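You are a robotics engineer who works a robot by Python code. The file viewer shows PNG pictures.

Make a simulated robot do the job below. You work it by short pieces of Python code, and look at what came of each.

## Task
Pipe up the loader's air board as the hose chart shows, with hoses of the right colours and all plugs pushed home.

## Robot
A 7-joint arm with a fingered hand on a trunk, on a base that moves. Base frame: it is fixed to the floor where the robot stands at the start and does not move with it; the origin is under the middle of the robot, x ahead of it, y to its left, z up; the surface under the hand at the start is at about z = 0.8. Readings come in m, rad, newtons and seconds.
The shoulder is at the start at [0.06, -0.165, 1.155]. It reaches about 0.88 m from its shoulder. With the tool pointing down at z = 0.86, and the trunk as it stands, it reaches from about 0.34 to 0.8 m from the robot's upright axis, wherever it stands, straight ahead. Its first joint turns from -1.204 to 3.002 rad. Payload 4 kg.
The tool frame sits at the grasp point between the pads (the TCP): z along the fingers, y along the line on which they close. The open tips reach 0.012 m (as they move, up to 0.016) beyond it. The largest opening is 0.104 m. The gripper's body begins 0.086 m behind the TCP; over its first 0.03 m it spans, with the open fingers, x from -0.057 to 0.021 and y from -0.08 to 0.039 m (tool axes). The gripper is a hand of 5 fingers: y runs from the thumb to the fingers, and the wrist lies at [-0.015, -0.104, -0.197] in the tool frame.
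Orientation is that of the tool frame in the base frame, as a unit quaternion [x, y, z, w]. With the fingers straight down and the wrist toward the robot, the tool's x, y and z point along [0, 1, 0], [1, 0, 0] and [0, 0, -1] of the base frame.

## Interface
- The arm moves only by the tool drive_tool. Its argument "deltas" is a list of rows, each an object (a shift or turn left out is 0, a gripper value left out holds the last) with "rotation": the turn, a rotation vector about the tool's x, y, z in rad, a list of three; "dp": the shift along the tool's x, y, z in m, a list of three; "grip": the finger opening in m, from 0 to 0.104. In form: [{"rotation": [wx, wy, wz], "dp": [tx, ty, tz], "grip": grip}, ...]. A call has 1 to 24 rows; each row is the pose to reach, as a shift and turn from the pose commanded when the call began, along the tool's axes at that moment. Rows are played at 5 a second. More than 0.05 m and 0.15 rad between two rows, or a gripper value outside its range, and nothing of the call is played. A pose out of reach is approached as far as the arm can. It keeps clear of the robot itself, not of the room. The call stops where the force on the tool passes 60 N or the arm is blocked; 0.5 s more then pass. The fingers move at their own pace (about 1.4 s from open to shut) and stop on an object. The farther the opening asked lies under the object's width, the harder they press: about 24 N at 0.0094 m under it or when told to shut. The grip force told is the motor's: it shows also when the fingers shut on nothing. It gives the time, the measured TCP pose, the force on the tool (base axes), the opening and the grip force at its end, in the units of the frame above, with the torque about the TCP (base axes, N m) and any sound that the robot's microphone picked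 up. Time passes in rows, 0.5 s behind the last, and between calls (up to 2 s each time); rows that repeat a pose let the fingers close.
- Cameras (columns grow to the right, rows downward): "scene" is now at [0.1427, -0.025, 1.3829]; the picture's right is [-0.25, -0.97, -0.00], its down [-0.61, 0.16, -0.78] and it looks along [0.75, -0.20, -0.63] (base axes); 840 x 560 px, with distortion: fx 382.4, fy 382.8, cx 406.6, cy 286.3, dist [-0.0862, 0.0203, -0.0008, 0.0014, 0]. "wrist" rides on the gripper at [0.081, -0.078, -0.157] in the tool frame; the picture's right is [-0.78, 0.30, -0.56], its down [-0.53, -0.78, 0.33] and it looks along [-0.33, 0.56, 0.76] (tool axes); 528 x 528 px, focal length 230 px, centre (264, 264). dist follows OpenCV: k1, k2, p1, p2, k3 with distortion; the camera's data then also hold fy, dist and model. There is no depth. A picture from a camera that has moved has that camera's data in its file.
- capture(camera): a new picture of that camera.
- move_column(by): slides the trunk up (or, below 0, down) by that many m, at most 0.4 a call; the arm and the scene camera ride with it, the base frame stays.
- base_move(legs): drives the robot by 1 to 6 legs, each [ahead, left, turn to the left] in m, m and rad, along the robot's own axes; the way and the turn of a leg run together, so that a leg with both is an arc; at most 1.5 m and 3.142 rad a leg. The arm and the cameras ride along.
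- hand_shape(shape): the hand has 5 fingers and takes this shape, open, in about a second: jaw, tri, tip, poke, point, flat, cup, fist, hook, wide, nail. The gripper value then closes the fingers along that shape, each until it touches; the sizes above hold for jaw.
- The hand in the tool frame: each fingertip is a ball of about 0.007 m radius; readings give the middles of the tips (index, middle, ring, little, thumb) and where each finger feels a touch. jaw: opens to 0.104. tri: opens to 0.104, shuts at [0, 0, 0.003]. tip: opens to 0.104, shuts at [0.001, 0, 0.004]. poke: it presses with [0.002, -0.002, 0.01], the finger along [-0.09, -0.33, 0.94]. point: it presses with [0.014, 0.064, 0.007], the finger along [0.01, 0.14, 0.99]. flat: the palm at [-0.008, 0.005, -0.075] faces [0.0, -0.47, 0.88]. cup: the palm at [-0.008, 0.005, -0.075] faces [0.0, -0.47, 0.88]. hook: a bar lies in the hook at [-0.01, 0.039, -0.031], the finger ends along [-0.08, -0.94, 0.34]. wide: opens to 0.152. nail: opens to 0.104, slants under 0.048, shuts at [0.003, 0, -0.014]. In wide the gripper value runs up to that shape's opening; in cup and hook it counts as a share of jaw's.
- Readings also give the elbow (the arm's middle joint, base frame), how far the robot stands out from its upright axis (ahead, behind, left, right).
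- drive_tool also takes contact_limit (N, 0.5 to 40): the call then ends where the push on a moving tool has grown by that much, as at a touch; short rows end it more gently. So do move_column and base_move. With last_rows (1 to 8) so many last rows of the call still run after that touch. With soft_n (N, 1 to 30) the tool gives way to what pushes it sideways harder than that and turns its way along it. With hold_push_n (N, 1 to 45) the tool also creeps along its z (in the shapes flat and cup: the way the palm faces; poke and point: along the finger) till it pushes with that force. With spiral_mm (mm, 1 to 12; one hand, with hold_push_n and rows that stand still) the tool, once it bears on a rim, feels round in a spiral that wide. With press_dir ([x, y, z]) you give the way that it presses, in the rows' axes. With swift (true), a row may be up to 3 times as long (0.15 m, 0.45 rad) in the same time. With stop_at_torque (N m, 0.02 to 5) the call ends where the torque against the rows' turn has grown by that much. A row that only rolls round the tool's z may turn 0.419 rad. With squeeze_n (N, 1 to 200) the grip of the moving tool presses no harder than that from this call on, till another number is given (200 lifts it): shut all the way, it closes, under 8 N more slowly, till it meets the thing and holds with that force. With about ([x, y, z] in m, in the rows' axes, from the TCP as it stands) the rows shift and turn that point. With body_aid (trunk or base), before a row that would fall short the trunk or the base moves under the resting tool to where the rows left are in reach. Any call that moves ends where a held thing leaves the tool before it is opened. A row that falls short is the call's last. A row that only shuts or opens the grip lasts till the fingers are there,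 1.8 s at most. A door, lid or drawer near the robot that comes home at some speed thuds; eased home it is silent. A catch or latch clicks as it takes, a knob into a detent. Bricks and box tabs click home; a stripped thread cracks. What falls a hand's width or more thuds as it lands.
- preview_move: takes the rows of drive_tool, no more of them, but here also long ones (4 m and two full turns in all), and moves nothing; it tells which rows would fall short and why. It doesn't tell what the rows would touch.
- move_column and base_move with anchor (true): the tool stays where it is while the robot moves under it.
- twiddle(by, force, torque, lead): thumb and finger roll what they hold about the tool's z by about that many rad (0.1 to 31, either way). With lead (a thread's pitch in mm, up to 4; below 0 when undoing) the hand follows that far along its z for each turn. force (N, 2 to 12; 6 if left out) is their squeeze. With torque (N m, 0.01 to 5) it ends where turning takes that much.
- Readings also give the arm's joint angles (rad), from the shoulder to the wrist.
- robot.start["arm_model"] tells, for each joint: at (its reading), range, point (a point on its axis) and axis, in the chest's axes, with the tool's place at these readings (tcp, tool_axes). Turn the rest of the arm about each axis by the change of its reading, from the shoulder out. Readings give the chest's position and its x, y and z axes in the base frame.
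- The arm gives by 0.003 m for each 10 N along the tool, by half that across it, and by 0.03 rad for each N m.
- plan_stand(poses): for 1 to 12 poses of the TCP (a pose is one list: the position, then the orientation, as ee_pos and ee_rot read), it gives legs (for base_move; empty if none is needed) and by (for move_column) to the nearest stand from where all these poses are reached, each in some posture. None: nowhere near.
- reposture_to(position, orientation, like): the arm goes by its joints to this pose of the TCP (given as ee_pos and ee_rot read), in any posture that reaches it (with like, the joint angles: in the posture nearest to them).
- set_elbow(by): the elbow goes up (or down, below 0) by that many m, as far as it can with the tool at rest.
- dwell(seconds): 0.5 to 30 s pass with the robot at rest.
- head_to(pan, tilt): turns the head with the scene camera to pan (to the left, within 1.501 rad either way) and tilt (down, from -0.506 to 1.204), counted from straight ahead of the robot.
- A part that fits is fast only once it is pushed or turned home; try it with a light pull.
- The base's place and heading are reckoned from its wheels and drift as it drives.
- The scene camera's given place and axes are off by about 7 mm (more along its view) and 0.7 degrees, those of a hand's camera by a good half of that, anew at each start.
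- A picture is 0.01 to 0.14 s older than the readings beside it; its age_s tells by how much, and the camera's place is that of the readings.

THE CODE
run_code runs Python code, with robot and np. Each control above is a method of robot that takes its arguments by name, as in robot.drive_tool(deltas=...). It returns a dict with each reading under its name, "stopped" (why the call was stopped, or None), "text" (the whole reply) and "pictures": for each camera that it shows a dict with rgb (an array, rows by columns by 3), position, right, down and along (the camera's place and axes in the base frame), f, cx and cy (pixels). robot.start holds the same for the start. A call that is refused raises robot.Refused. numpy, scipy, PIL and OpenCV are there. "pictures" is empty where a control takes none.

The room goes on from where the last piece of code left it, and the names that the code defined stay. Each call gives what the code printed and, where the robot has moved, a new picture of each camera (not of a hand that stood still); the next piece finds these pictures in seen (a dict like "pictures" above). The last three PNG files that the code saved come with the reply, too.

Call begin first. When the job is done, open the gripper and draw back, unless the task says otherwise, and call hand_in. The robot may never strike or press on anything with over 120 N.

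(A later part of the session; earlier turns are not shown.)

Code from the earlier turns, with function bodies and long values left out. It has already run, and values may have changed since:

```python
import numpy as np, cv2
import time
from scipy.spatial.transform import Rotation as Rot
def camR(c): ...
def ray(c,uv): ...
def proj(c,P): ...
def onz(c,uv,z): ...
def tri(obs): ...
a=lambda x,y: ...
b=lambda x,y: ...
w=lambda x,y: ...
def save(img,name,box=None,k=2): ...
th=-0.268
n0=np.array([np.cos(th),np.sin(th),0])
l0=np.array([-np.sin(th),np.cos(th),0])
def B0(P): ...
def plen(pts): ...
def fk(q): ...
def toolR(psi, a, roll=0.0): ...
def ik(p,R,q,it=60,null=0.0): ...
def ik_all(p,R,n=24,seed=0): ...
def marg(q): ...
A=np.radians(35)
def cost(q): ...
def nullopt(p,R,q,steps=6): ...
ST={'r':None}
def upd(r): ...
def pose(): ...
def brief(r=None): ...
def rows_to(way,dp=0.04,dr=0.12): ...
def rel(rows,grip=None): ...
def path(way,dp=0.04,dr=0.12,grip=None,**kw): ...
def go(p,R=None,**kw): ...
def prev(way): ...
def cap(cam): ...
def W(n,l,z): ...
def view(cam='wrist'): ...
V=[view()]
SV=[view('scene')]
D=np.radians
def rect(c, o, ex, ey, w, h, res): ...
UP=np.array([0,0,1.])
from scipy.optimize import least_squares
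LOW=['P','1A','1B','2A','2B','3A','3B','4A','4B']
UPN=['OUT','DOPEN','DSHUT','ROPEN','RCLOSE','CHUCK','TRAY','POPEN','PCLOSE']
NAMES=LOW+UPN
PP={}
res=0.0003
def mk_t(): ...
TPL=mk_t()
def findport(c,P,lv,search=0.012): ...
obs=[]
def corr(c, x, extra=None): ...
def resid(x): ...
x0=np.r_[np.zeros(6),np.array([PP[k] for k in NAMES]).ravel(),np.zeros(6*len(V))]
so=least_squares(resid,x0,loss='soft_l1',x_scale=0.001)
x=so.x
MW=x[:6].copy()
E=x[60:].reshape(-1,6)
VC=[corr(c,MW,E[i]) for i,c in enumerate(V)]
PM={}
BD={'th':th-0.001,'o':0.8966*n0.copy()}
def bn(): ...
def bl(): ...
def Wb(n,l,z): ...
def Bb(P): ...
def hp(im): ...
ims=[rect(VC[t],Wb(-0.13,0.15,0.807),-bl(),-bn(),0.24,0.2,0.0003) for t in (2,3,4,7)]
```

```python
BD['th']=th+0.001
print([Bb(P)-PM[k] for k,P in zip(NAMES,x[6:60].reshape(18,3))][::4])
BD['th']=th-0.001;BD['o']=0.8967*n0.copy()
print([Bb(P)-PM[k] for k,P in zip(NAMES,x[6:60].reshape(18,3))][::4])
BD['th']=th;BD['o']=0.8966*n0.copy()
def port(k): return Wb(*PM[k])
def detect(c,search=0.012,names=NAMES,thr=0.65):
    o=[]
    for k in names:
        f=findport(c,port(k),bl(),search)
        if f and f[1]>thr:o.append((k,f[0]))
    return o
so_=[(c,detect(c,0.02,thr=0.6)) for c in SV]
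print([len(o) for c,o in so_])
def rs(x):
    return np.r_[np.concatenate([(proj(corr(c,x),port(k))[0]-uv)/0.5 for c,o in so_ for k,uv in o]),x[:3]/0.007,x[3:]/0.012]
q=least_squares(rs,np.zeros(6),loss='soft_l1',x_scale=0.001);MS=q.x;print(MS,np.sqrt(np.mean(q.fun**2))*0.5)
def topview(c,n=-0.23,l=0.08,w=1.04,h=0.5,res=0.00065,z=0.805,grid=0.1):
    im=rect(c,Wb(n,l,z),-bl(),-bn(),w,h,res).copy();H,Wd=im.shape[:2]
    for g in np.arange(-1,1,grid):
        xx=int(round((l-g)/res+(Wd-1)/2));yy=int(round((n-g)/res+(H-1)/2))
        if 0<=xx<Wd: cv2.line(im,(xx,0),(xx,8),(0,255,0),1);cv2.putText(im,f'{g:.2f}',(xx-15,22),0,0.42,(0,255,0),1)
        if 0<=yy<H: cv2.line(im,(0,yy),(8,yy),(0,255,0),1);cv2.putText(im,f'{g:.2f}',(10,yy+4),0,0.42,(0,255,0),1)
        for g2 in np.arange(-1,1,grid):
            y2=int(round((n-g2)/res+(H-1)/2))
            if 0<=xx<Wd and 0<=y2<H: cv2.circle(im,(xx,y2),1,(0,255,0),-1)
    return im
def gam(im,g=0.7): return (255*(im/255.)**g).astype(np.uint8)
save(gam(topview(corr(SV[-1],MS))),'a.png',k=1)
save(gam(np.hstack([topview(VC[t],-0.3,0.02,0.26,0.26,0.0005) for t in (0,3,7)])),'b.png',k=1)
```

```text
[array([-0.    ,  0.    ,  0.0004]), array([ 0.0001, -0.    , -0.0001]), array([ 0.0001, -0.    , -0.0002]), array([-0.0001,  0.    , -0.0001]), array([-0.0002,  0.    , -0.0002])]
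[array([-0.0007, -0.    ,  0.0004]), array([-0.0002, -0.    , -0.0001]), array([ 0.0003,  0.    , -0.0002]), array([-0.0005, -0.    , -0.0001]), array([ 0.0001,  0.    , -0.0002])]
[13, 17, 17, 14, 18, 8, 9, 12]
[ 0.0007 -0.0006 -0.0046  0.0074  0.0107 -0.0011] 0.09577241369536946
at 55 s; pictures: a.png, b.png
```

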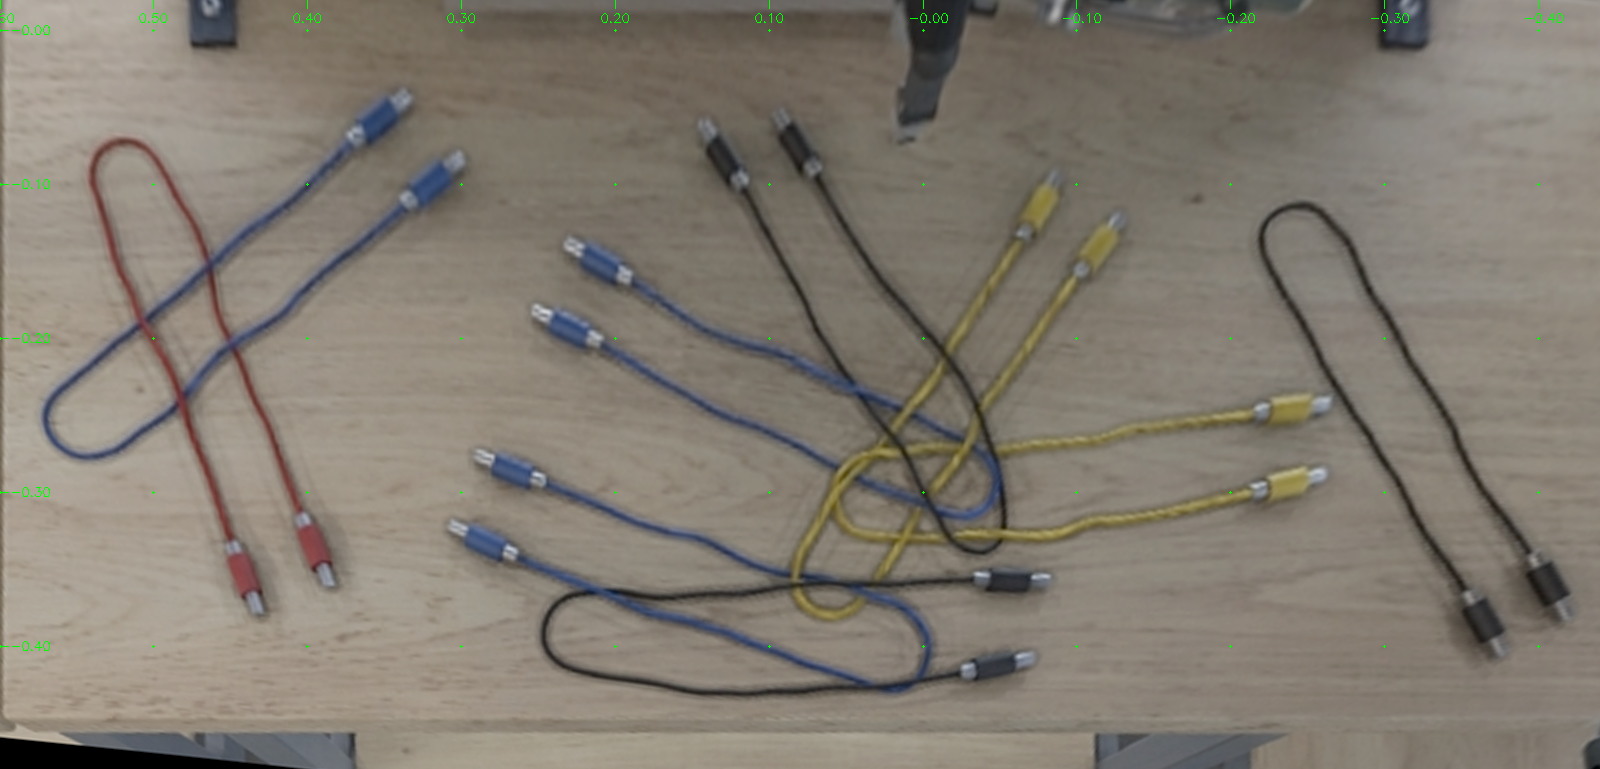

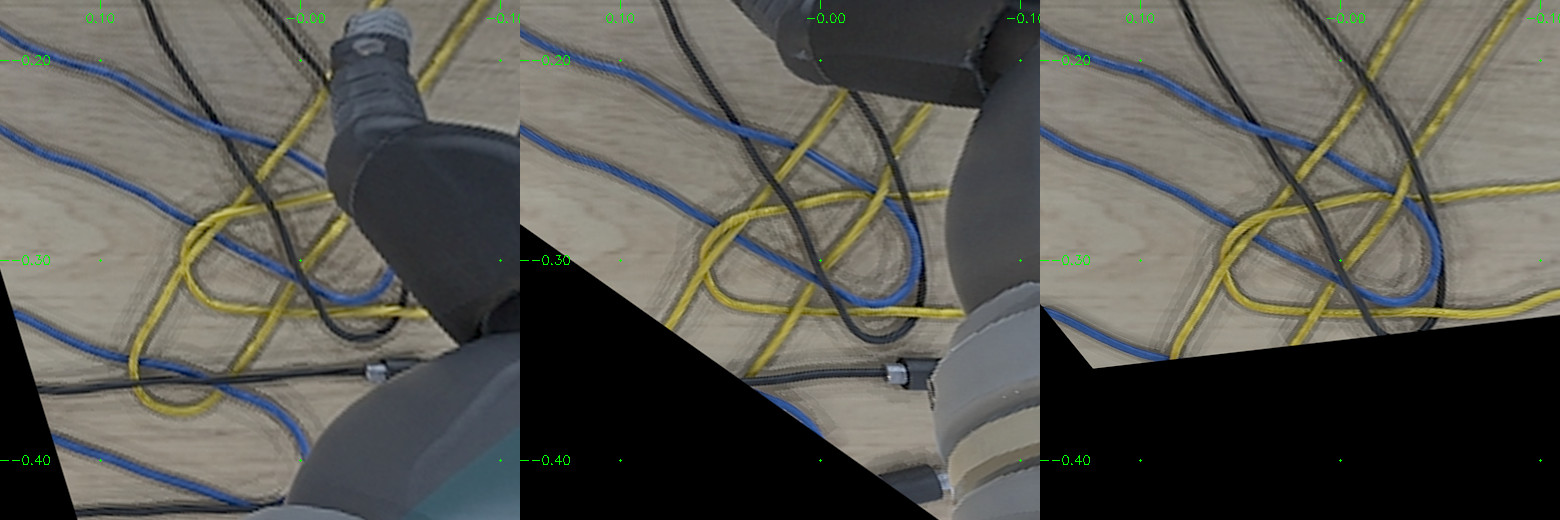

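```python
from scipy.optimize import minimize
from scipy.ndimage import map_coordinates
BD['th']=th+0.001
cs=[corr(c,MW) for c in V]
PCT=np.mean([c['R'].T@(c['position']-c['p']) for c in cs],0)
RCT=Rot.from_matrix([c['R'].T@camR(c) for c in cs]).mean().as_matrix()
print(PCT,RCT)
def mkcam(c,p,R):
    d=dict(c);d['position']=p+R@PCT;d['right'],d['down'],d['along']=(R@RCT).T;d['p']=p;d['R']=R;return d
def wview(settle=True):
    if settle: upd(robot.dwell(seconds=0.5))
    c=corr(cap('wrist'),MW);p1,R1=pose()
    R2=camR(c)@RCT.T;p2=c['position']-R2@PCT
    R=Rot.from_matrix([R1,R2]).mean().as_matrix();p=(p1+p2)/2
    ST['r']['ee_pos']=p;ST['r']['ee_rot']=Rot.from_matrix(R).as_quat()
    d=mkcam(c,p,R);d['tips']=np.array(ST['r']['fingertips']);return d
def sview(): 
    d=corr(cap('scene'),MS);d['p'],d['R']=pose();return d
PG={'sl':0.013,'sr':0.0075,'nl':0.012,'nr':0.004,'fl':0.009,'fr':0.0045}
def outline(c,C,d,parts='snf',smin=-1):
    # list of (points3d, outward 3d, weight)
    v=C-c['position'];v/=np.linalg.norm(v)
    u=np.cross(d,v);u/=np.linalg.norm(u);w_=np.cross(u,d)
    if w_@v>0:w_=-w_   # toward camera
    sl,sr,nl,nr,fl,fr=[PG[k] for k in('sl','sr','nl','nr','fl','fr')]
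    segs=[]
    def side(a,b_,r,n):
        a=max(a,smin)
        if a>=b_:return
        t=np.linspace(a,b_,n)[:,None]
        for sg in(1,-1):segs.append((C+t*d+sg*r*u,np.tile(sg*u,(n,1))))
    def arc(t,r,sg,n,near=None):
        if t<smin:return
        an=np.linspace(-1.0,1.0,n)[:,None]
        if near is None: near=1 if sg*(d@v)>0 else -1
        segs.append((C+t*d+r*(np.sin(an)*u+near*np.cos(an)*w_),np.tile(sg*d,(n,1))))
    dv=d@v;tn=abs(dv)/np.sqrt(1-dv*dv)
    if 's' in parts:
        side(-sl+0.001,sl-0.001,sr,16);arc(sl,sr,1,9);arc(-sl,sr,-1,9)
    if 'n' in parts:
        side(sl+0.001+(tn*0.0062 if dv>0 else 0),sl+nl-0.001,nr,8);arc(sl+nl,nr*0.9,1,6)
    if 'f' in parts:
        side(-sl-fl+0.001,-sl-0.001-(tn*0.006 if dv<0 else 0),fr,5)
    return segs
def prep(c):
    if 'lab' not in c:
        im=(c['rgb']/255.)**0.6*255
        c['lab']=cv2.cvtColor(im.astype(np.float32)/255,cv2.COLOR_RGB2Lab)*np.array([1,1.5,1.5],np.float32)
    return c['lab']
def fproj(c,P):
    Q=(P-c['position'])@camR(c);x=Q[:,0]/Q[:,2];y=Q[:,1]/Q[:,2];d=c.get('dist',None)
    if d is not None:
        r2=x*x+y*y;k=1+d[0]*r2+d[1]*r2*r2
        x,y=x*k+2*d[2]*x*y+d[3]*(r2+2*x*x),y*k+d[2]*(r2+2*y*y)+2*d[3]*x*y
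    return np.c_[c['f']*x+c['cx'],c.get('fy',c['f'])*y+c['cy']]
def samp(L,uv): return np.stack([map_coordinates(L[...,k],[uv[:,1],uv[:,0]],order=1,mode='nearest') for k in range(3)],1)
def score(c,C,d,parts='snf',smin=-1,px=0.9):
    L=prep(c);segs=outline(c,C,d,parts,smin)
    P=np.vstack([s_[0] for s_ in segs]);N=np.vstack([s_[1] for s_ in segs])
    uv=fproj(c,P);nn=fproj(c,P+1e-4*N)-uv;nn/=np.linalg.norm(nn,axis=1)[:,None]
    g=samp(L,uv+px*nn)-samp(L,uv-px*nn);i=0;sc=0
    for s_ in segs:
        m=len(s_[0]);sc+=m*np.linalg.norm(g[i:i+m].mean(0))**0.7;i+=m
    return sc/len(P)
def hd(psi,pit=0): return np.array([np.cos(psi)*np.cos(pit),np.sin(psi)*np.cos(pit),np.sin(pit)])
ZP=0.807
def fit_table(c,C,psi,rad=0.004,z=None,da=0.15):
    z=z or ZP
    def f(x,px):return -score(c,np.array([C[0]+x[0]*1e-3,C[1]+x[1]*1e-3,z]),hd(psi+x[2]*0.05),px=px)
    g=np.linspace(-rad,rad,max(3,int(rad/0.0007)))*1e3
    cand=sorted([(f((i,j,k),2.0),(i,j,k)) for i in g for j in g for k in(-da/0.05,0,da/0.05)])[:4]
    best=None
    for _,x0 in cand:
        x0=np.array(x0)
        for px in(1.6,0.9):
            o=minimize(f,x0,args=(px,),method='Nelder-Mead',options={'initial_simplex':np.vstack([x0,x0+0.7*np.eye(3)]),'xatol':0.03,'fatol':0.003});x0=o.x
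        if best is None or o.fun<best.fun:best=o
    x=best.x;return np.array([C[0]+x[0]*1e-3,C[1]+x[1]*1e-3,z]),psi+x[2]*0.05,-best.fun
def overlay(c,C,d,half=45,k=6,parts='snf',smin=-1,extra=(),g=0.7):
    uv=fproj(c,C[None])[0];x0,y0=int(uv[0])-half,int(uv[1])-half
    im=np.array(save(gam(c['rgb'],g),None,(x0,y0,x0+2*half,y0+2*half),k))
    T=lambda q:(int(round((q[0]-x0+0.5)*k-0.5)),int(round((q[1]-y0+0.5)*k-0.5)))
    if parts:
      for P,_ in outline(c,C,d,parts,smin):
        for q in fproj(c,P):cv2.circle(im,T(q),1,(0,255,0),-1)
    for P in extra: cv2.drawMarker(im,T(fproj(c,np.array(P)[None])[0]),(255,0,255),cv2.MARKER_CROSS,9,1)
    return im
ims=[];t0=time.time()
for t,(n,l,ps) in [(2,(-0.082,0.131,29)),(3,(-0.082,0.131,29)),(7,(-0.082,0.131,29)),(3,(-0.15,0.212,62)),(4,(-0.15,0.212,62)),(7,(-0.15,0.212,62))]:
    C,psi,sc=fit_table(VC[t],Wb(n,l,ZP),BD['th']+D(ps));print(t,Bb(C),np.degrees(psi-BD['th']),sc);ims.append(overlay(VC[t],C,hd(psi),40,6))
print(time.time()-t0)
save(np.vstack([np.hstack(ims[:3]),np.hstack(ims[3:])]),'a.png',k=1)
```

```text
[ 0.0831 -0.0823 -0.1565] [[-0.7734 -0.5389 -0.3339]
 [ 0.2987 -0.7743  0.5578]
 [-0.5592  0.3316  0.7598]]
2 [-0.0839  0.1275  0.807 ] 32.85791075150268 5.564735412597656
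3 [-0.0845  0.1288  0.807 ] 32.89493127433065 7.18784236907959
7 [-0.0848  0.1291  0.807 ] 31.77041565329637 7.427550315856934
3 [-0.1517  0.2089  0.807 ] 61.15292610889309 8.30112361907959
4 [-0.1519  0.2095  0.807 ] 60.804985392446746 9.224018096923828
7 [-0.152   0.2088  0.807 ] 60.78969469135584 8.927196502685547
3.0547988414764404
at 55 s; pictures: a.png
```

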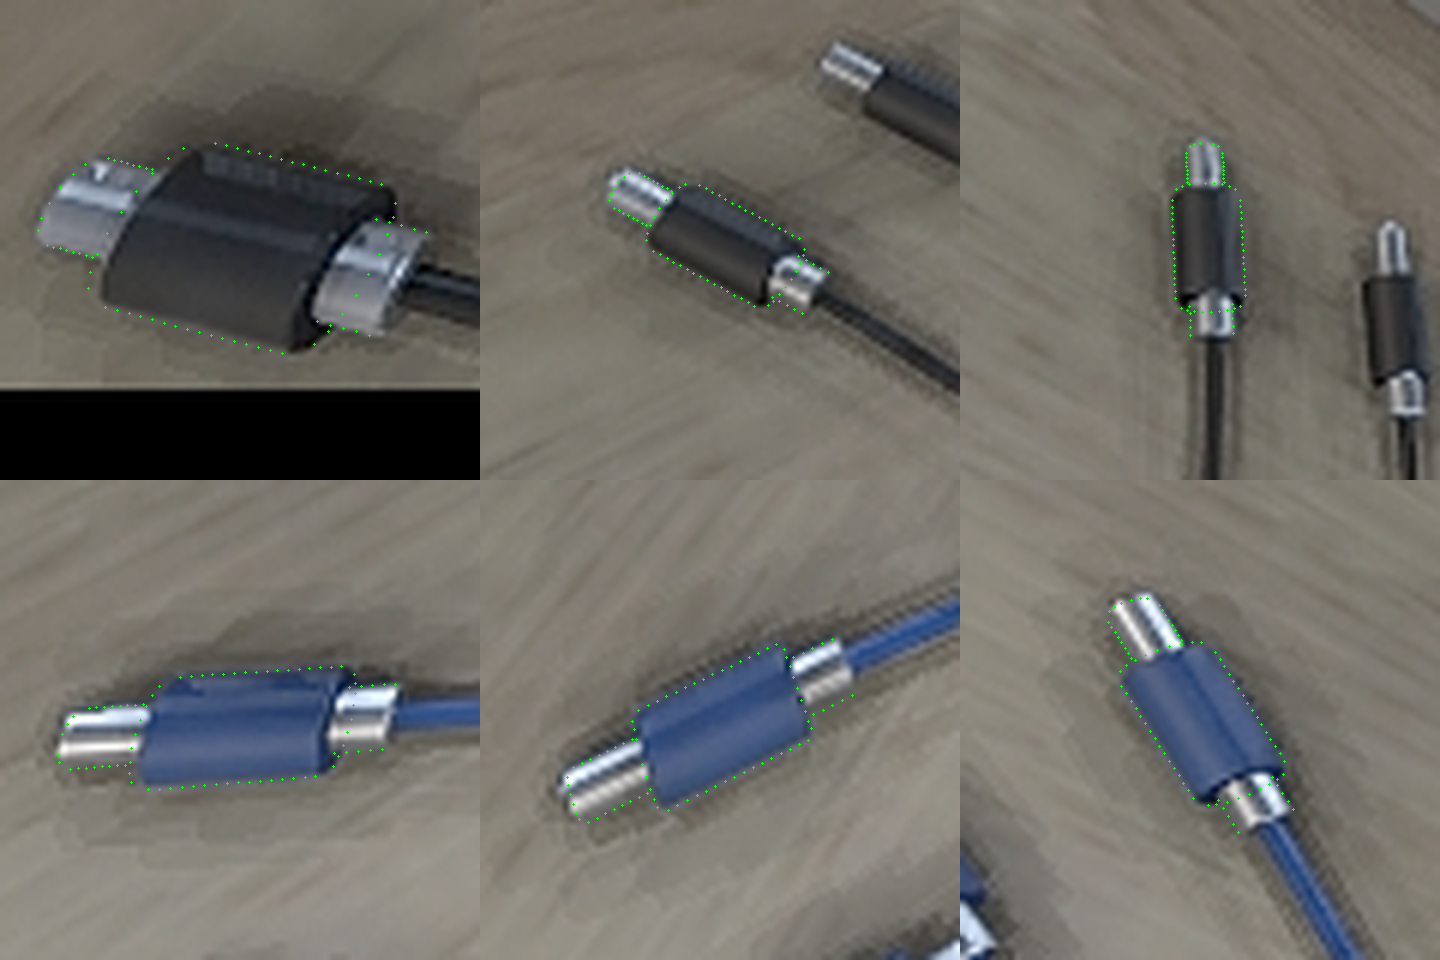

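```python
def fj(x):
    PG.update(sl=0.012+x[0]*1e-3,sr=0.007+x[1]*1e-3,nl=0.013+x[2]*1e-3,nr=0.004+x[3]*1e-3,fr=0.0042+x[11]*1e-3)
    z=0.807+x[4]*1e-3;s_=0
    for t in(3,4,5,7):s_+=score(VC[t],Wb(-0.1519+x[5]*1e-3,0.209+x[6]*1e-3,z),hd(BD['th']+D(61)+x[7]*0.05))
    for t in(2,3,4,7):s_+=score(VC[t],Wb(-0.0845+x[8]*1e-3,0.1287+x[9]*1e-3,z),hd(BD['th']+D(32.5)+x[10]*0.05))
    return -s_
xx=np.zeros(12)
for _ in range(2):
    o=minimize(fj,xx,method='Nelder-Mead',options={'initial_simplex':np.vstack([xx,xx+0.5*np.eye(12)]),'maxfev':900});xx=o.x
print(xx,o.fun,PG)
```

```text
[ 0.4669  0.4678  0.4882 -0.877  -1.2541  0.7398  0.0764 -0.1282  1.0756  0.2973  0.1021 -0.5837] -68.13520050048828 {'sl': np.float64(0.012466874302494001), 'sr': np.float64(0.007467792728127851), 'nl': np.float64(0.013488199598113353), 'nr': np.float64(0.003123010915537071), 'fl': 0.009, 'fr': np.float64(0.0036163317885155965)}
at 55 s; pictures: none, as the robot has not moved
```

```python
PG.update(sl=0.0122,sr=0.0071,nl=0.0132,nr=0.0037,fr=0.0042);ZP=0.8063
G=np.array([0.0004,-0.0004,0.0036])
def gpose(C,psi,up=0.0,back=0.001,a=None):
    R=toolR(psi,A if a is None else a);return C-back*hd(psi)+up*UP-R@G,R
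def fine(p,R,tol=0.0012,n=3,**kw):
    for i in range(n):
        c=wview();pp,RR=pose()
        if np.linalg.norm(pp-p)<tol and np.linalg.norm(Rot.from_matrix(RR.T@R).as_rotvec())<0.01:return c
        if not go(p,R,**kw):break
    return wview()
C,psi=Wb(-0.0842,0.1288,ZP),BD['th']+D(32.5)
p,R=gpose(C,psi,0.10);go(p,R,grip=0.03)
p,R=gpose(C,psi,0.03);go(p,R)
c=wview();brief()
C,psi,sc=fit_table(c,C,psi);print(Bb(C),np.degrees(psi-BD['th']),sc)
tips=[c['p']+c['R']@c['tips'][i] for i in(0,4)]
save(overlay(c,C,hd(psi),70,6,extra=tips),'a.png',k=1)
```

```text
t: 59.8 | ee_pos: [0.8123, -0.0936, 0.8387] | ft_force: [0.1, 0.3, -0.5] | mean force: [0.0, 0.07, -0.14] | torque: [-0.01, -0.02, -0.01] | gripper_width: 0.0275 | grip_force: 0.0 | fingertips: [[0.0007, 0.0221, 0.0039], [-0.0088, -0.0033, -0.0474], [-0.0254, -0.0072, -0.0557], [-0.0359, -0.0082, -0.0619], [0.0004, -0.0229, 0.0028]] | joint angles: [1.199, 0.443, -1.841, 1.332, -2.805, 1.112, -0.447]
[-0.0826  0.1299  0.8063] 31.59406290211402 6.304169654846191
at 60 s; pictures: scene, wrist, a.png
```

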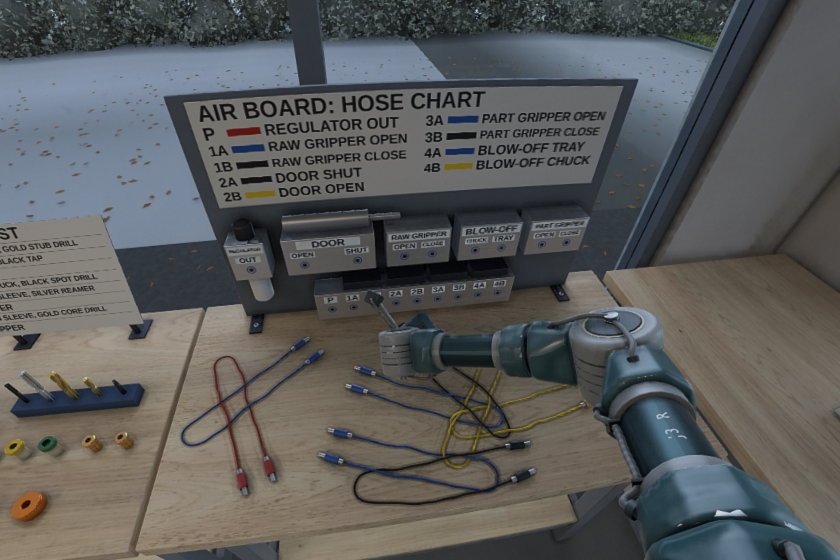

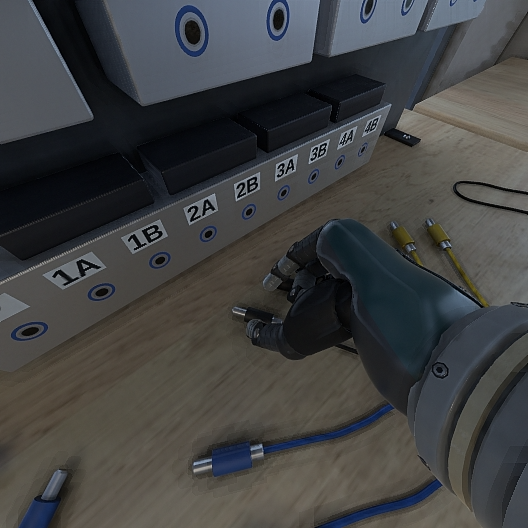

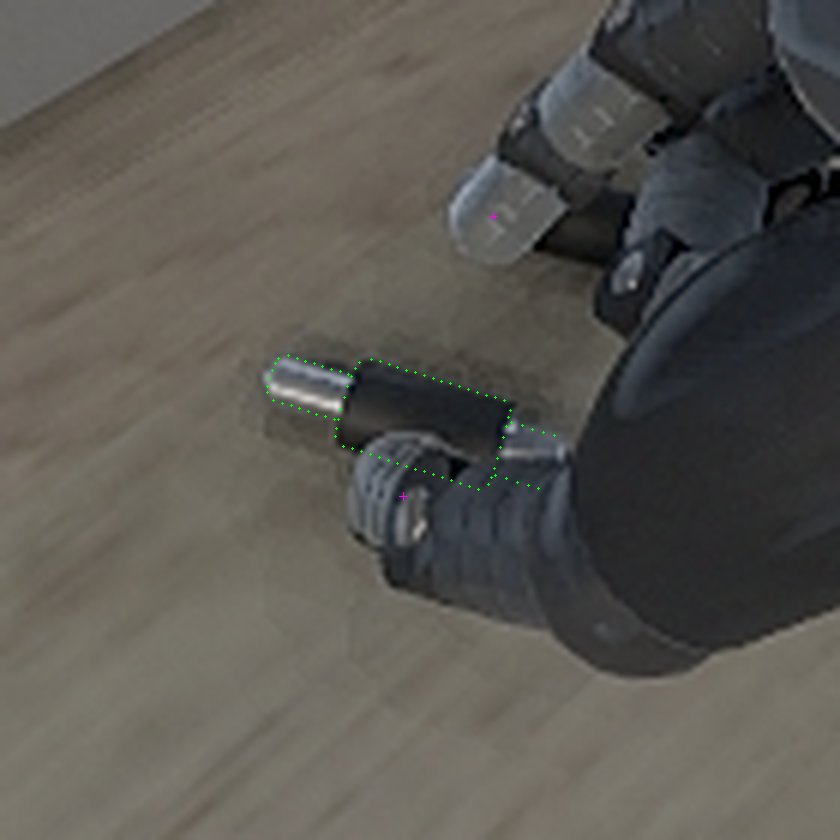

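```python
p,R=gpose(C,psi,0.008);go(p,R);c=wview();print(c['p']-p)
C,psi,sc=fit_table(c,C,psi,rad=0.002);print(Bb(C),np.degrees(psi-BD['th']),sc)
p,R=gpose(C,psi,-0.004)
go(p,R,dp=0.0015,contact_limit=2.5);print(ST['r']['text'])
c=wview();print(c['p']-p,[ (c['p']+c['R']@t)[2] for t in c['tips']]);brief()
tips=[c['p']+c['R']@c['tips'][i] for i in(0,4)]
save(overlay(c,C,hd(psi),70,6,extra=tips),'a.png',k=1)
```

```text
[-0.001   0.0007  0.001 ]
[-0.0833  0.1298  0.8063] 31.995685843020933 7.078298568725586
STOPPED: stopped in row 6: the force on the tool changed by as much as was asked; the commanded pose now lies on the row's line, as far along as the tool got
t: 62.6
ee_pos: [0.8174, -0.0917, 0.8128]
ee_rot: [0.944, 0.137, 0.298, -0.044]
ft_force: [0.6, -0.3, 0.4]
torque: [0.01, 0.0, 0.02]
gripper_width: 0.0276
grip_force: 0.1
shape: tip
fingertips: [[0.0007, 0.0221, 0.0039], [-0.0088, -0.0033, -0.0474], [-0.0254, -0.0072, -0.0557], [-0.0359, -0.0082, -0.0619], [0.0004, -0.0229, 0.0028]]
touch: [-, -, -, -, [-0.0047, -0.0252, 0.0117]]
joint angles: [1.154, 0.396, -1.845, 1.234, -2.827, 1.07, -0.426]
elbow: [0.4428, -0.1859, 1.1318]
joints allow a turn about the tool's z of: [1.92, -0.175]
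trunk travel left (down, up): [-0.761, 0.149]
robot x, y, heading: [0.1736, 0.1724, -0.261]
stands out: [0.714, 0.24, 0.24, 0.357]
chest position: [0.1774, 0.1686, 1.2662]
chest axes: [[0.9667, -0.256, -0.003], [0.256, 0.9667, 0.0019], [0.0024, -0.0026, 1.0]]
head pan, tilt: [-0.15, 0.749]
stopped in row 6: the force on the tool changed by as much as was asked; the commanded pose now lies on the row's line, as far along as the tool got
[0.0013 0.0007 0.0077] [np.float64(0.8098983696489503), np.float64(0.846453946152691), np.float64(0.8437136460241607), np.float64(0.8427563242938153), np.float64(0.8106735592781189)]
t: 63.1 | ee_pos: [0.8175, -0.0917, 0.8129] | ft_force: [-0.5, -1.1, -0.1] | mean force: [-0.3, 0.07, 0.22] | torque: [-0.01, 0.01, 0.01] | gripper_width: 0.0276 | grip_force: 0.0 | fingertips: [[0.0007, 0.0221, 0.0039], [-0.0088, -0.0033, -0.0474], [-0.0254, -0.0072, -0.0557], [-0.0359, -0.0082, -0.0619], [0.0004, -0.0229, 0.0028]] | joint angles: [1.155, 0.396, -1.845, 1.234, -2.827, 1.07, -0.424]
at 63 s; pictures: scene, wrist, a.png
```

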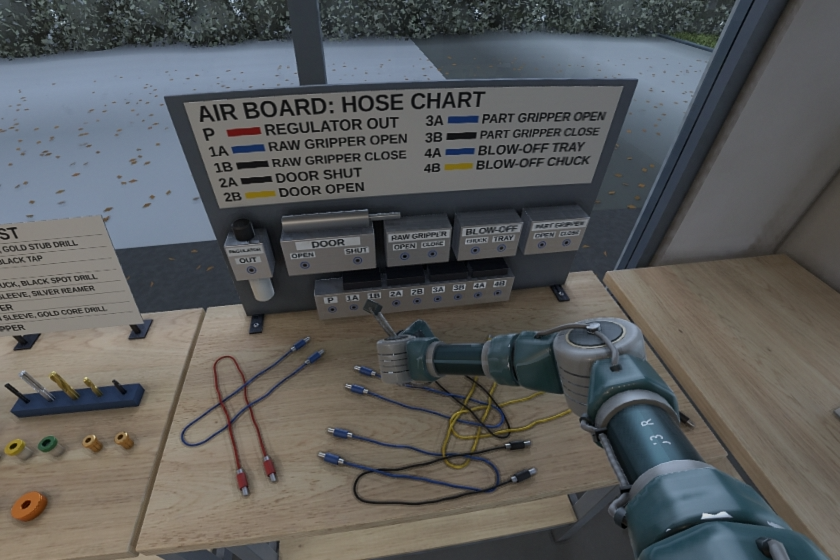

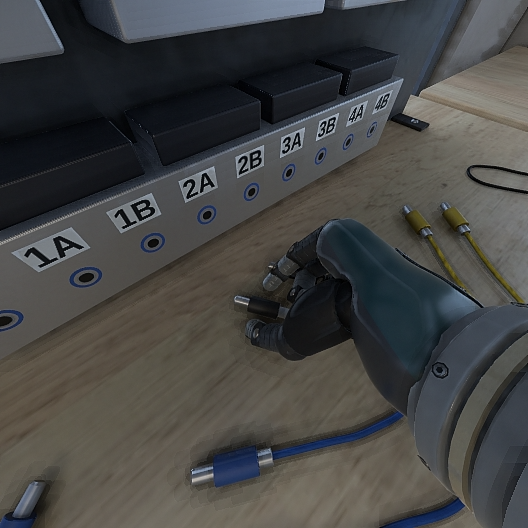

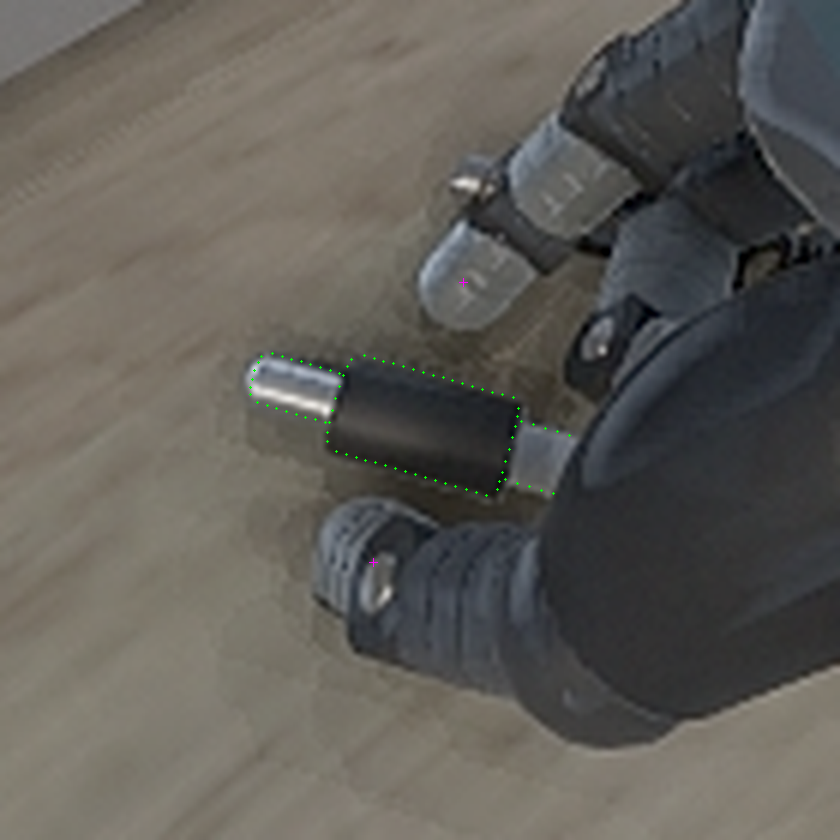

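```python
r=upd(robot.drive_tool(deltas=[{'grip':0.018},{'grip':0.012},{'grip':0.0},{'grip':0.0}]));brief()
c1=wview();brief()
p,R=pose();go(p+0.04*UP,R,dp=0.008);c2=wview();brief()
Ct=c1['R'].T@(C-c1['p']);dt=c1['R'].T@hd(psi);print(Ct,dt)
ims=[]
for c in(c1,c2):
    ims.append(overlay(c,c['p']+c['R']@Ct,c['R']@dt,50,7,extra=[c['p']+c['R']@c['tips'][i] for i in(0,4)]))
save(np.hstack(ims),'a.png',k=1)
```

```text
t: 64.8 | ee_pos: [0.8162, -0.0915, 0.817] | ft_force: [-1.0, 0.2, 6.9] | mean force: [-0.32, 0.09, 2.29] | torque: [-0.01, 0.01, 0.0] | gripper_width: 0.0111 | grip_force: 10.7 | fingertips: [[0.0048, 0.0058, 0.0025], [-0.0089, -0.0026, -0.0577], [-0.0255, -0.006, -0.0637], [-0.0367, -0.0078, -0.0695], [0.0019, -0.0068, 0.0004]] | touch: [[0.0013, 0.0045, 0.0075], -, -, -, [0.0004, -0.0042, 0.004]] | joint angles: [1.159, 0.398, -1.843, 1.239, -2.827, 1.072, -0.426]
t: 65.5 | ee_pos: [0.8183, -0.0914, 0.8174] | ft_force: [0.3, -1.2, 7.9] | mean force: [0.6, -0.22, 8.27] | torque: [0.01, -0.07, 0.01] | gripper_width: 0.0112 | grip_force: 10.3 | fingertips: [[0.0023, 0.0063, 0.0017], [-0.0075, -0.0044, -0.055], [-0.0247, -0.0061, -0.0627], [-0.0375, -0.0073, -0.0681], [0.0001, -0.0077, 0.0009]] | touch: [[-0.0009, 0.0038, 0.0068], -, -, -, [-0.0012, -0.0033, 0.0039]] | joint angles: [1.159, 0.398, -1.843, 1.237, -2.827, 1.072, -0.426]
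STOPPED: stopped in row 4: the held thing left the tool; the commanded pose is now the measured one
t: 67.1 | ee_pos: [0.8168, -0.0908, 0.8281] | ft_force: [-0.4, -0.4, -0.3] | mean force: [-0.04, 0.15, -0.47] | torque: [0.01, -0.02, -0.02] | gripper_width: 0.0 | grip_force: 23.8 | fingertips: [[0.0026, 0.0039, 0.0041], [-0.008, -0.0029, -0.0507], [-0.025, -0.0067, -0.0595], [-0.036, -0.0079, -0.0645], [-0.0019, -0.0042, 0.0015]] | joint angles: [1.215, 0.405, -1.902, 1.279, -2.78, 1.084, -0.4]
[-0.0057 -0.0008  0.0094] [ 0.8146 -0.0025  0.58  ]
at 67 s; pictures: scene, wrist, a.png
```

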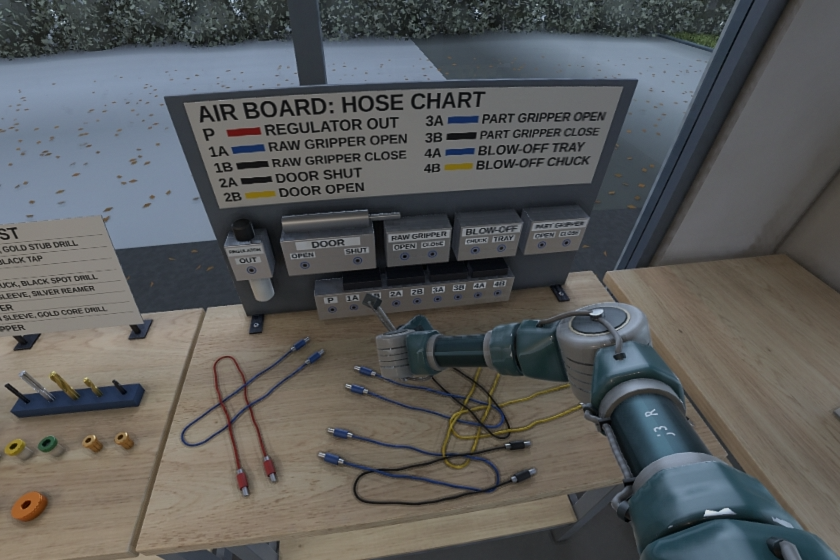

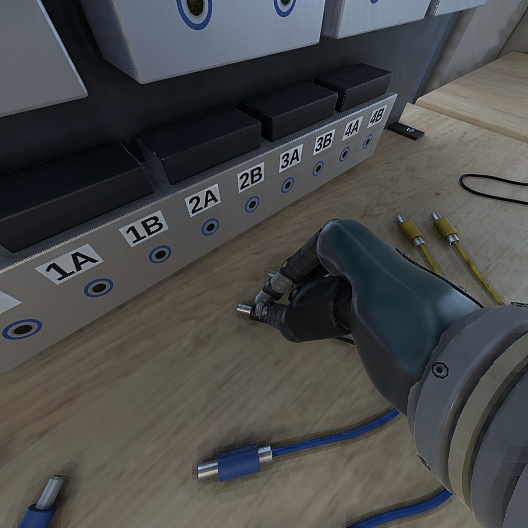

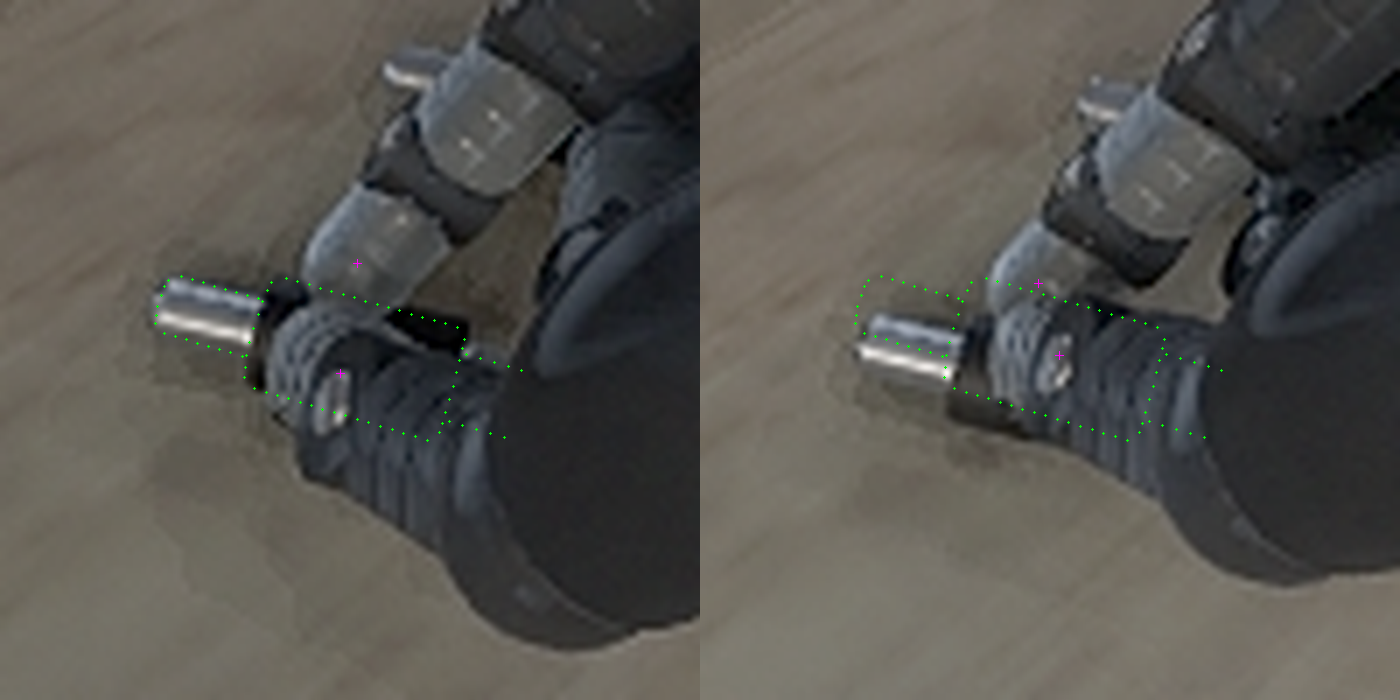

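```python
p,R=pose();go(p+0.025*UP,R)
upd(robot.hand_shape(shape='nail'))
upd(robot.drive_tool(deltas=[{'grip':0.028}]));brief()
GN=np.array([0.0027,-0.0004,-0.0147]);A=D(33)
def gpose(C,psi,up=0.0,back=0.001,a=None):
    R=toolR(psi,A if a is None else a);return C-back*hd(psi)+up*UP-R@GN,R
p,R=gpose(C,psi,0.02);go(p,R);c=wview()
C,psi,sc=fit_table(c,C,psi,rad=0.003);print(Bb(C),np.degrees(psi-BD['th']),sc)
p,R=gpose(C,psi,0.010);go(p,R);c=wview()
C,psi,sc=fit_table(c,C,psi,rad=0.002);print(Bb(C),np.degrees(psi-BD['th']),sc)
p,R=gpose(C,psi,-0.004)
go(p,R,dp=0.0015,contact_limit=2.5);brief()
c=wview();print(c['p']-p,np.array([ (c['p']+c['R']@t)[2] for t in c['tips']]));brief()
save(overlay(c,C,hd(psi),70,6,extra=[c['p']+c['R']@c['tips'][i] for i in(0,4)]),'a.png',k=1)
```

```text
t: 71.2 | ee_pos: [0.8174, -0.0935, 0.8537] | ft_force: [-0.1, -0.3, 0.5] | mean force: [-0.14, -0.02, 0.03] | torque: [0.01, 0.01, 0.0] | gripper_width: 0.0254 | grip_force: 0.1 | fingertips: [[0.0022, 0.0181, -0.0148], [-0.0084, -0.004, -0.048], [-0.0255, -0.0068, -0.0562], [-0.0357, -0.0081, -0.0616], [0.0017, -0.0199, -0.0145]] | joint angles: [1.257, 0.433, -1.89, 1.342, -2.749, 1.119, -0.428]
[-0.084   0.1304  0.8063] 34.96483862416139 5.672633647918701
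[-0.0834  0.1299  0.8063] 34.278576919549245 6.486434459686279
STOPPED: stopped in row 8: the force on the tool changed by as much as was asked; the commanded pose now lies on the row's line, as far along as the tool got
t: 76.0 | ee_pos: [0.8213, -0.0875, 0.7965] | ft_force: [-0.5, 0.4, 0.6] | torque: [-0.03, 0.05, 0.01] | gripper_width: 0.0283 | grip_force: 0.1 | fingertips: [[0.0022, 0.0226, -0.0138], [-0.0094, -0.0041, -0.0466], [-0.0251, -0.0066, -0.0558], [-0.0357, -0.0081, -0.0616], [0.0016, -0.0223, -0.015]] | touch: [-, [-0.0131, 0.0007, -0.0249], -, -, -] | joint angles: [1.173, 0.358, -1.915, 1.162, -2.78, 0.99, -0.45] | stopped in row 8: the force on the tool changed by as much as was asked; the commanded pose now lies on the row's line, as far along as the tool got
[-0.0016  0.0009  0.0085] [0.8097 0.8309 0.83   0.8291 0.8105]
t: 76.5 | ee_pos: [0.8214, -0.0874, 0.7966] | ft_force: [-0.1, -0.3, 1.4] | mean force: [-0.31, 0.03, 0.93] | torque: [0.02, 0.01, -0.01] | gripper_width: 0.0283 | grip_force: 0.1 | fingertips: [[0.0022, 0.0226, -0.0138], [-0.0094, -0.0041, -0.0466], [-0.0251, -0.0066, -0.0558], [-0.0357, -0.0081, -0.0616], [0.0016, -0.0223, -0.015]] | touch: [-, [-0.0131, 0.0007, -0.0239], -, -, -] | joint angles: [1.173, 0.358, -1.915, 1.162, -2.78, 0.988, -0.45]
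at 76 s; pictures: scene, wrist, a.png
```

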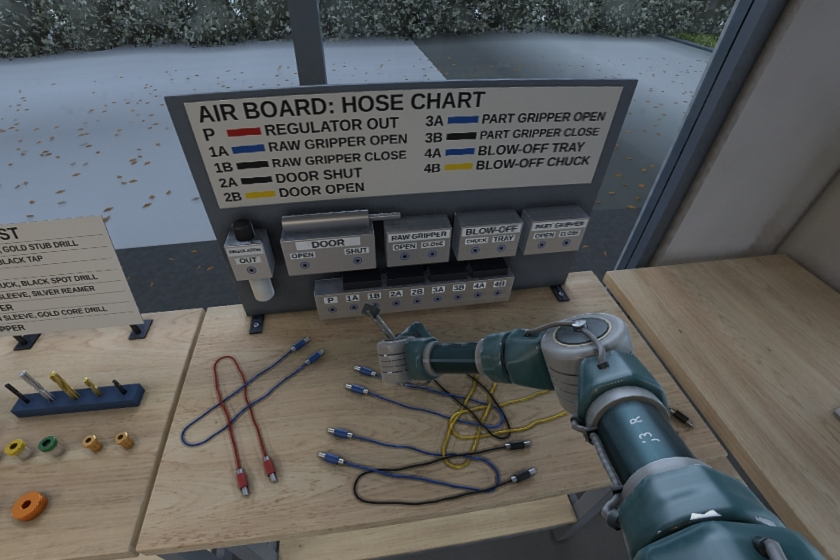

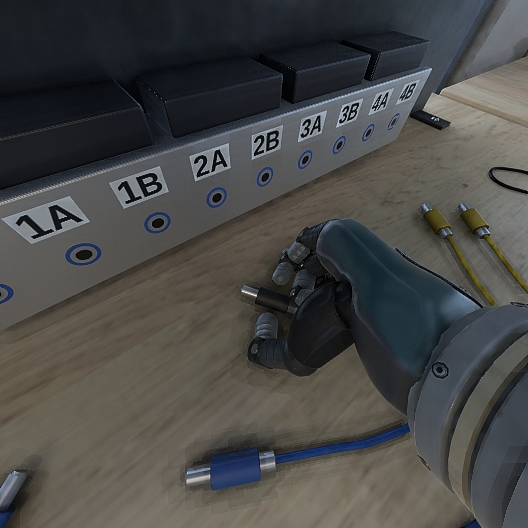

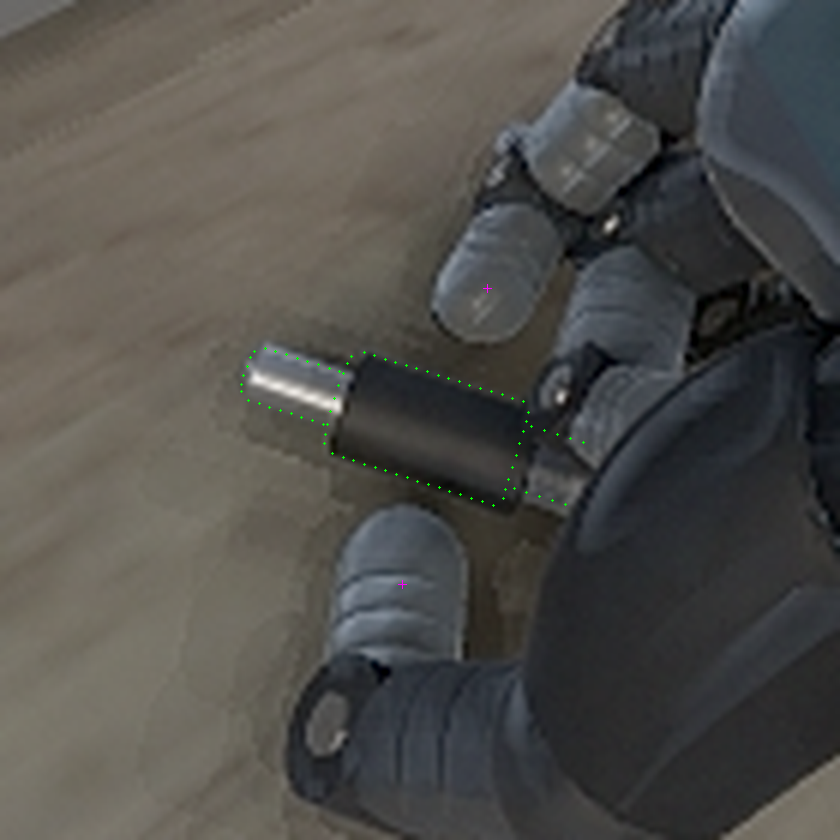

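```python
A=D(29)
p,R=gpose(C,psi,0.012,back=0.004);go(p,R,grip=0.026);c=wview()
C,psi,sc=fit_table(c,C,psi,rad=0.002);print(Bb(C),np.degrees(psi-BD['th']),sc)
p,R=gpose(C,psi,-0.004,back=0.004)
go(p,R,dp=0.0015,contact_limit=2.5);brief()
def tipz(c): return np.array([(c['p']+c['R']@t)[2] for t in c['tips'][[0,4]]])
dn=(R.T@-UP).tolist()
r=upd(robot.drive_tool(deltas=[{}]*5,hold_push_n=3,press_dir=dn));brief()
r=upd(robot.drive_tool(deltas=[{'grip':0.0}]*8,hold_push_n=3,press_dir=dn,squeeze_n=5));brief()
c1=wview();print(tipz(c1));brief()
save(overlay(c1,C,hd(psi),60,6,extra=[c1['p']+c1['R']@c1['tips'][i] for i in(0,4)]),'a.png',k=1)
```

```text
[-0.0841  0.1293  0.8063] 32.7051135736895 5.874693393707275
STOPPED: stopped in row 9: the force on the tool changed by as much as was asked; the commanded pose now lies on the row's line, as far along as the tool got
t: 79.9 | ee_pos: [0.8173, -0.0896, 0.7954] | ft_force: [0.2, 0.0, 0.5] | torque: [-0.02, 0.04, -0.03] | gripper_width: 0.0256 | grip_force: 0.1 | fingertips: [[0.0019, 0.0203, -0.0126], [-0.0093, -0.0046, -0.0472], [-0.0247, -0.0066, -0.055], [-0.0357, -0.0081, -0.0616], [0.0022, -0.0203, -0.015]] | touch: [-, [-0.013, 0.0004, -0.0239], -, -, -] | joint angles: [1.185, 0.33, -1.916, 1.136, -2.693, 1.045, -0.522] | stopped in row 9: the force on the tool changed by as much as was asked; the commanded pose now lies on the row's line, as far along as the tool got
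t: 81.2 | ee_pos: [0.8175, -0.0899, 0.7936] | ft_force: [-1.8, -0.2, 3.9] | mean force: [-0.88, -0.36, 2.89] | torque: [0.03, 0.06, 0.02] | gripper_width: 0.0258 | grip_force: 0.1 | fingertips: [[0.0019, 0.0199, -0.014], [-0.0093, -0.0046, -0.0472], [-0.0247, -0.0066, -0.055], [-0.0357, -0.0081, -0.0616], [0.0022, -0.0203, -0.015]] | touch: [[-0.0017, 0.015, -0.0067], [-0.0125, 0.0009, -0.0239], -, -, [-0.0018, -0.0234, -0.0066]] | joint angles: [1.183, 0.328, -1.916, 1.129, -2.691, 1.037, -0.524]
t: 83.4 | ee_pos: [0.8178, -0.0889, 0.7938] | ft_force: [-2.3, 0.0, 4.5] | mean force: [-0.16, 0.16, 2.77] | torque: [-0.04, 0.04, -0.05] | gripper_width: 0.0098 | grip_force: 4.7 | fingertips: [[0.0044, 0.0107, -0.0139], [-0.008, -0.0026, -0.055], [-0.0252, -0.006, -0.0624], [-0.0356, -0.0069, -0.0669], [0.0034, -0.0139, -0.0161]] | touch: [[0.0018, 0.0086, -0.0133], -, -, -, [0.002, -0.0102, -0.0142]] | joint angles: [1.182, 0.328, -1.916, 1.129, -2.695, 1.038, -0.522]
[0.808  0.8079]
t: 84.0 | ee_pos: [0.8178, -0.0889, 0.794] | ft_force: [-0.4, -0.4, 4.8] | mean force: [-1.13, 0.41, 4.33] | torque: [-0.04, 0.01, -0.01] | gripper_width: 0.009 | grip_force: 5.6 | fingertips: [[0.0044, 0.0107, -0.0139], [-0.0081, -0.0023, -0.0561], [-0.0249, -0.0051, -0.0633], [-0.0369, -0.0066, -0.0686], [0.0029, -0.0143, -0.0148]] | touch: [[0.0021, 0.0074, -0.0123], -, -, -, [0.0016, -0.0098, -0.0145]] | joint angles: [1.182, 0.328, -1.916, 1.129, -2.695, 1.038, -0.522]
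at 84 s; pictures: scene, wrist, a.png
```

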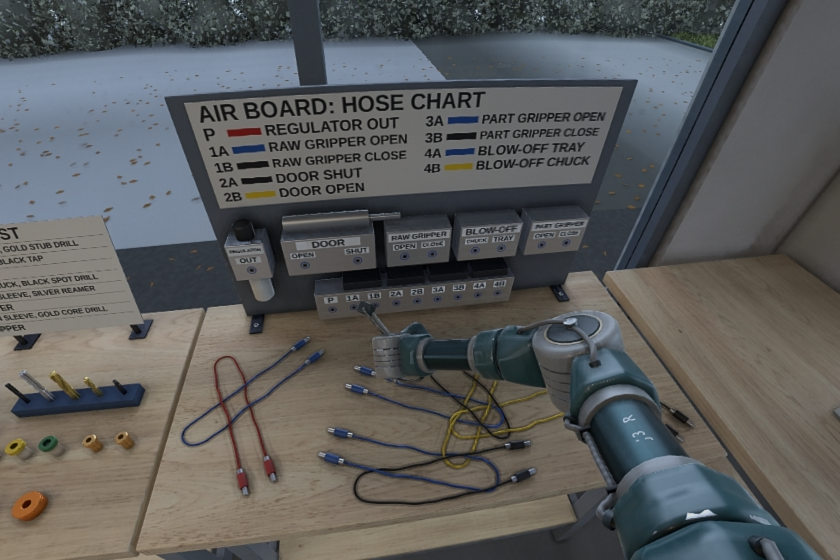

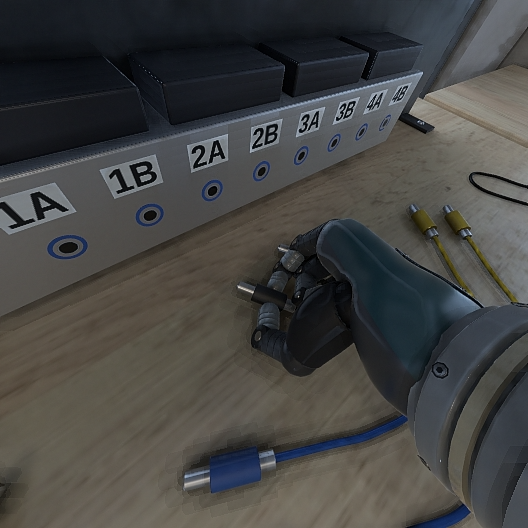

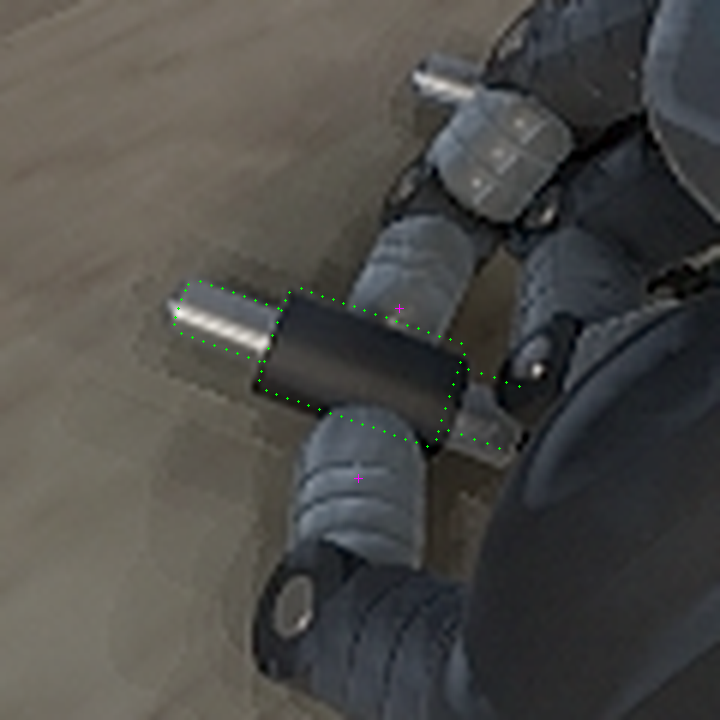

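```python
p,R=pose();go(p+0.045*UP,R,dp=0.006);c2=wview();brief()
r=upd(robot.drive_tool(deltas=[{'grip':0.0}]*4,squeeze_n=12));c3=wview();brief()
Ct=c1['R'].T@(C-c1['p']);dt=c1['R'].T@hd(psi);print(Ct,dt)
ims=[overlay(c,c['p']+c['R']@Ct,c['R']@dt,45,6,extra=[c['p']+c['R']@c['tips'][i] for i in(0,4)]) for c in(c1,c2,c3)]
save(np.hstack(ims),'a.png',k=1)
```

```text
t: 86.3 | ee_pos: [0.8182, -0.0898, 0.8364] | ft_force: [-0.3, 0.7, 0.2] | mean force: [-0.28, -0.36, -0.12] | torque: [-0.03, 0.0, 0.01] | gripper_width: 0.0095 | grip_force: 2.9 | fingertips: [[0.0028, 0.0117, -0.0123], [-0.0084, -0.0039, -0.054], [-0.0244, -0.006, -0.0628], [-0.036, -0.007, -0.0669], [0.0029, -0.0143, -0.0148]] | touch: [[0.003, 0.0054, -0.0125], -, -, -, [0.003, -0.0082, -0.0157]] | joint angles: [1.257, 0.386, -1.897, 1.26, -2.651, 1.114, -0.553]
t: 87.8 | ee_pos: [0.8182, -0.0897, 0.8363] | ft_force: [-1.0, -0.3, -0.6] | mean force: [-0.28, 0.16, -0.41] | torque: [-0.01, 0.0, -0.02] | gripper_width: 0.0087 | grip_force: 5.2 | fingertips: [[0.0028, 0.0117, -0.0123], [-0.0086, -0.0031, -0.0565], [-0.0252, -0.0046, -0.064], [-0.0362, -0.006, -0.069], [0.0017, -0.0132, -0.0148]] | touch: [[0.0026, 0.0059, -0.0134], -, -, -, [0.0019, -0.008, -0.0143]] | joint angles: [1.257, 0.386, -1.897, 1.26, -2.651, 1.114, -0.553]
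[ 0.0054  0.0015 -0.0115] [0.8744 0.0063 0.4852]
at 88 s; pictures: scene, wrist, a.png
```

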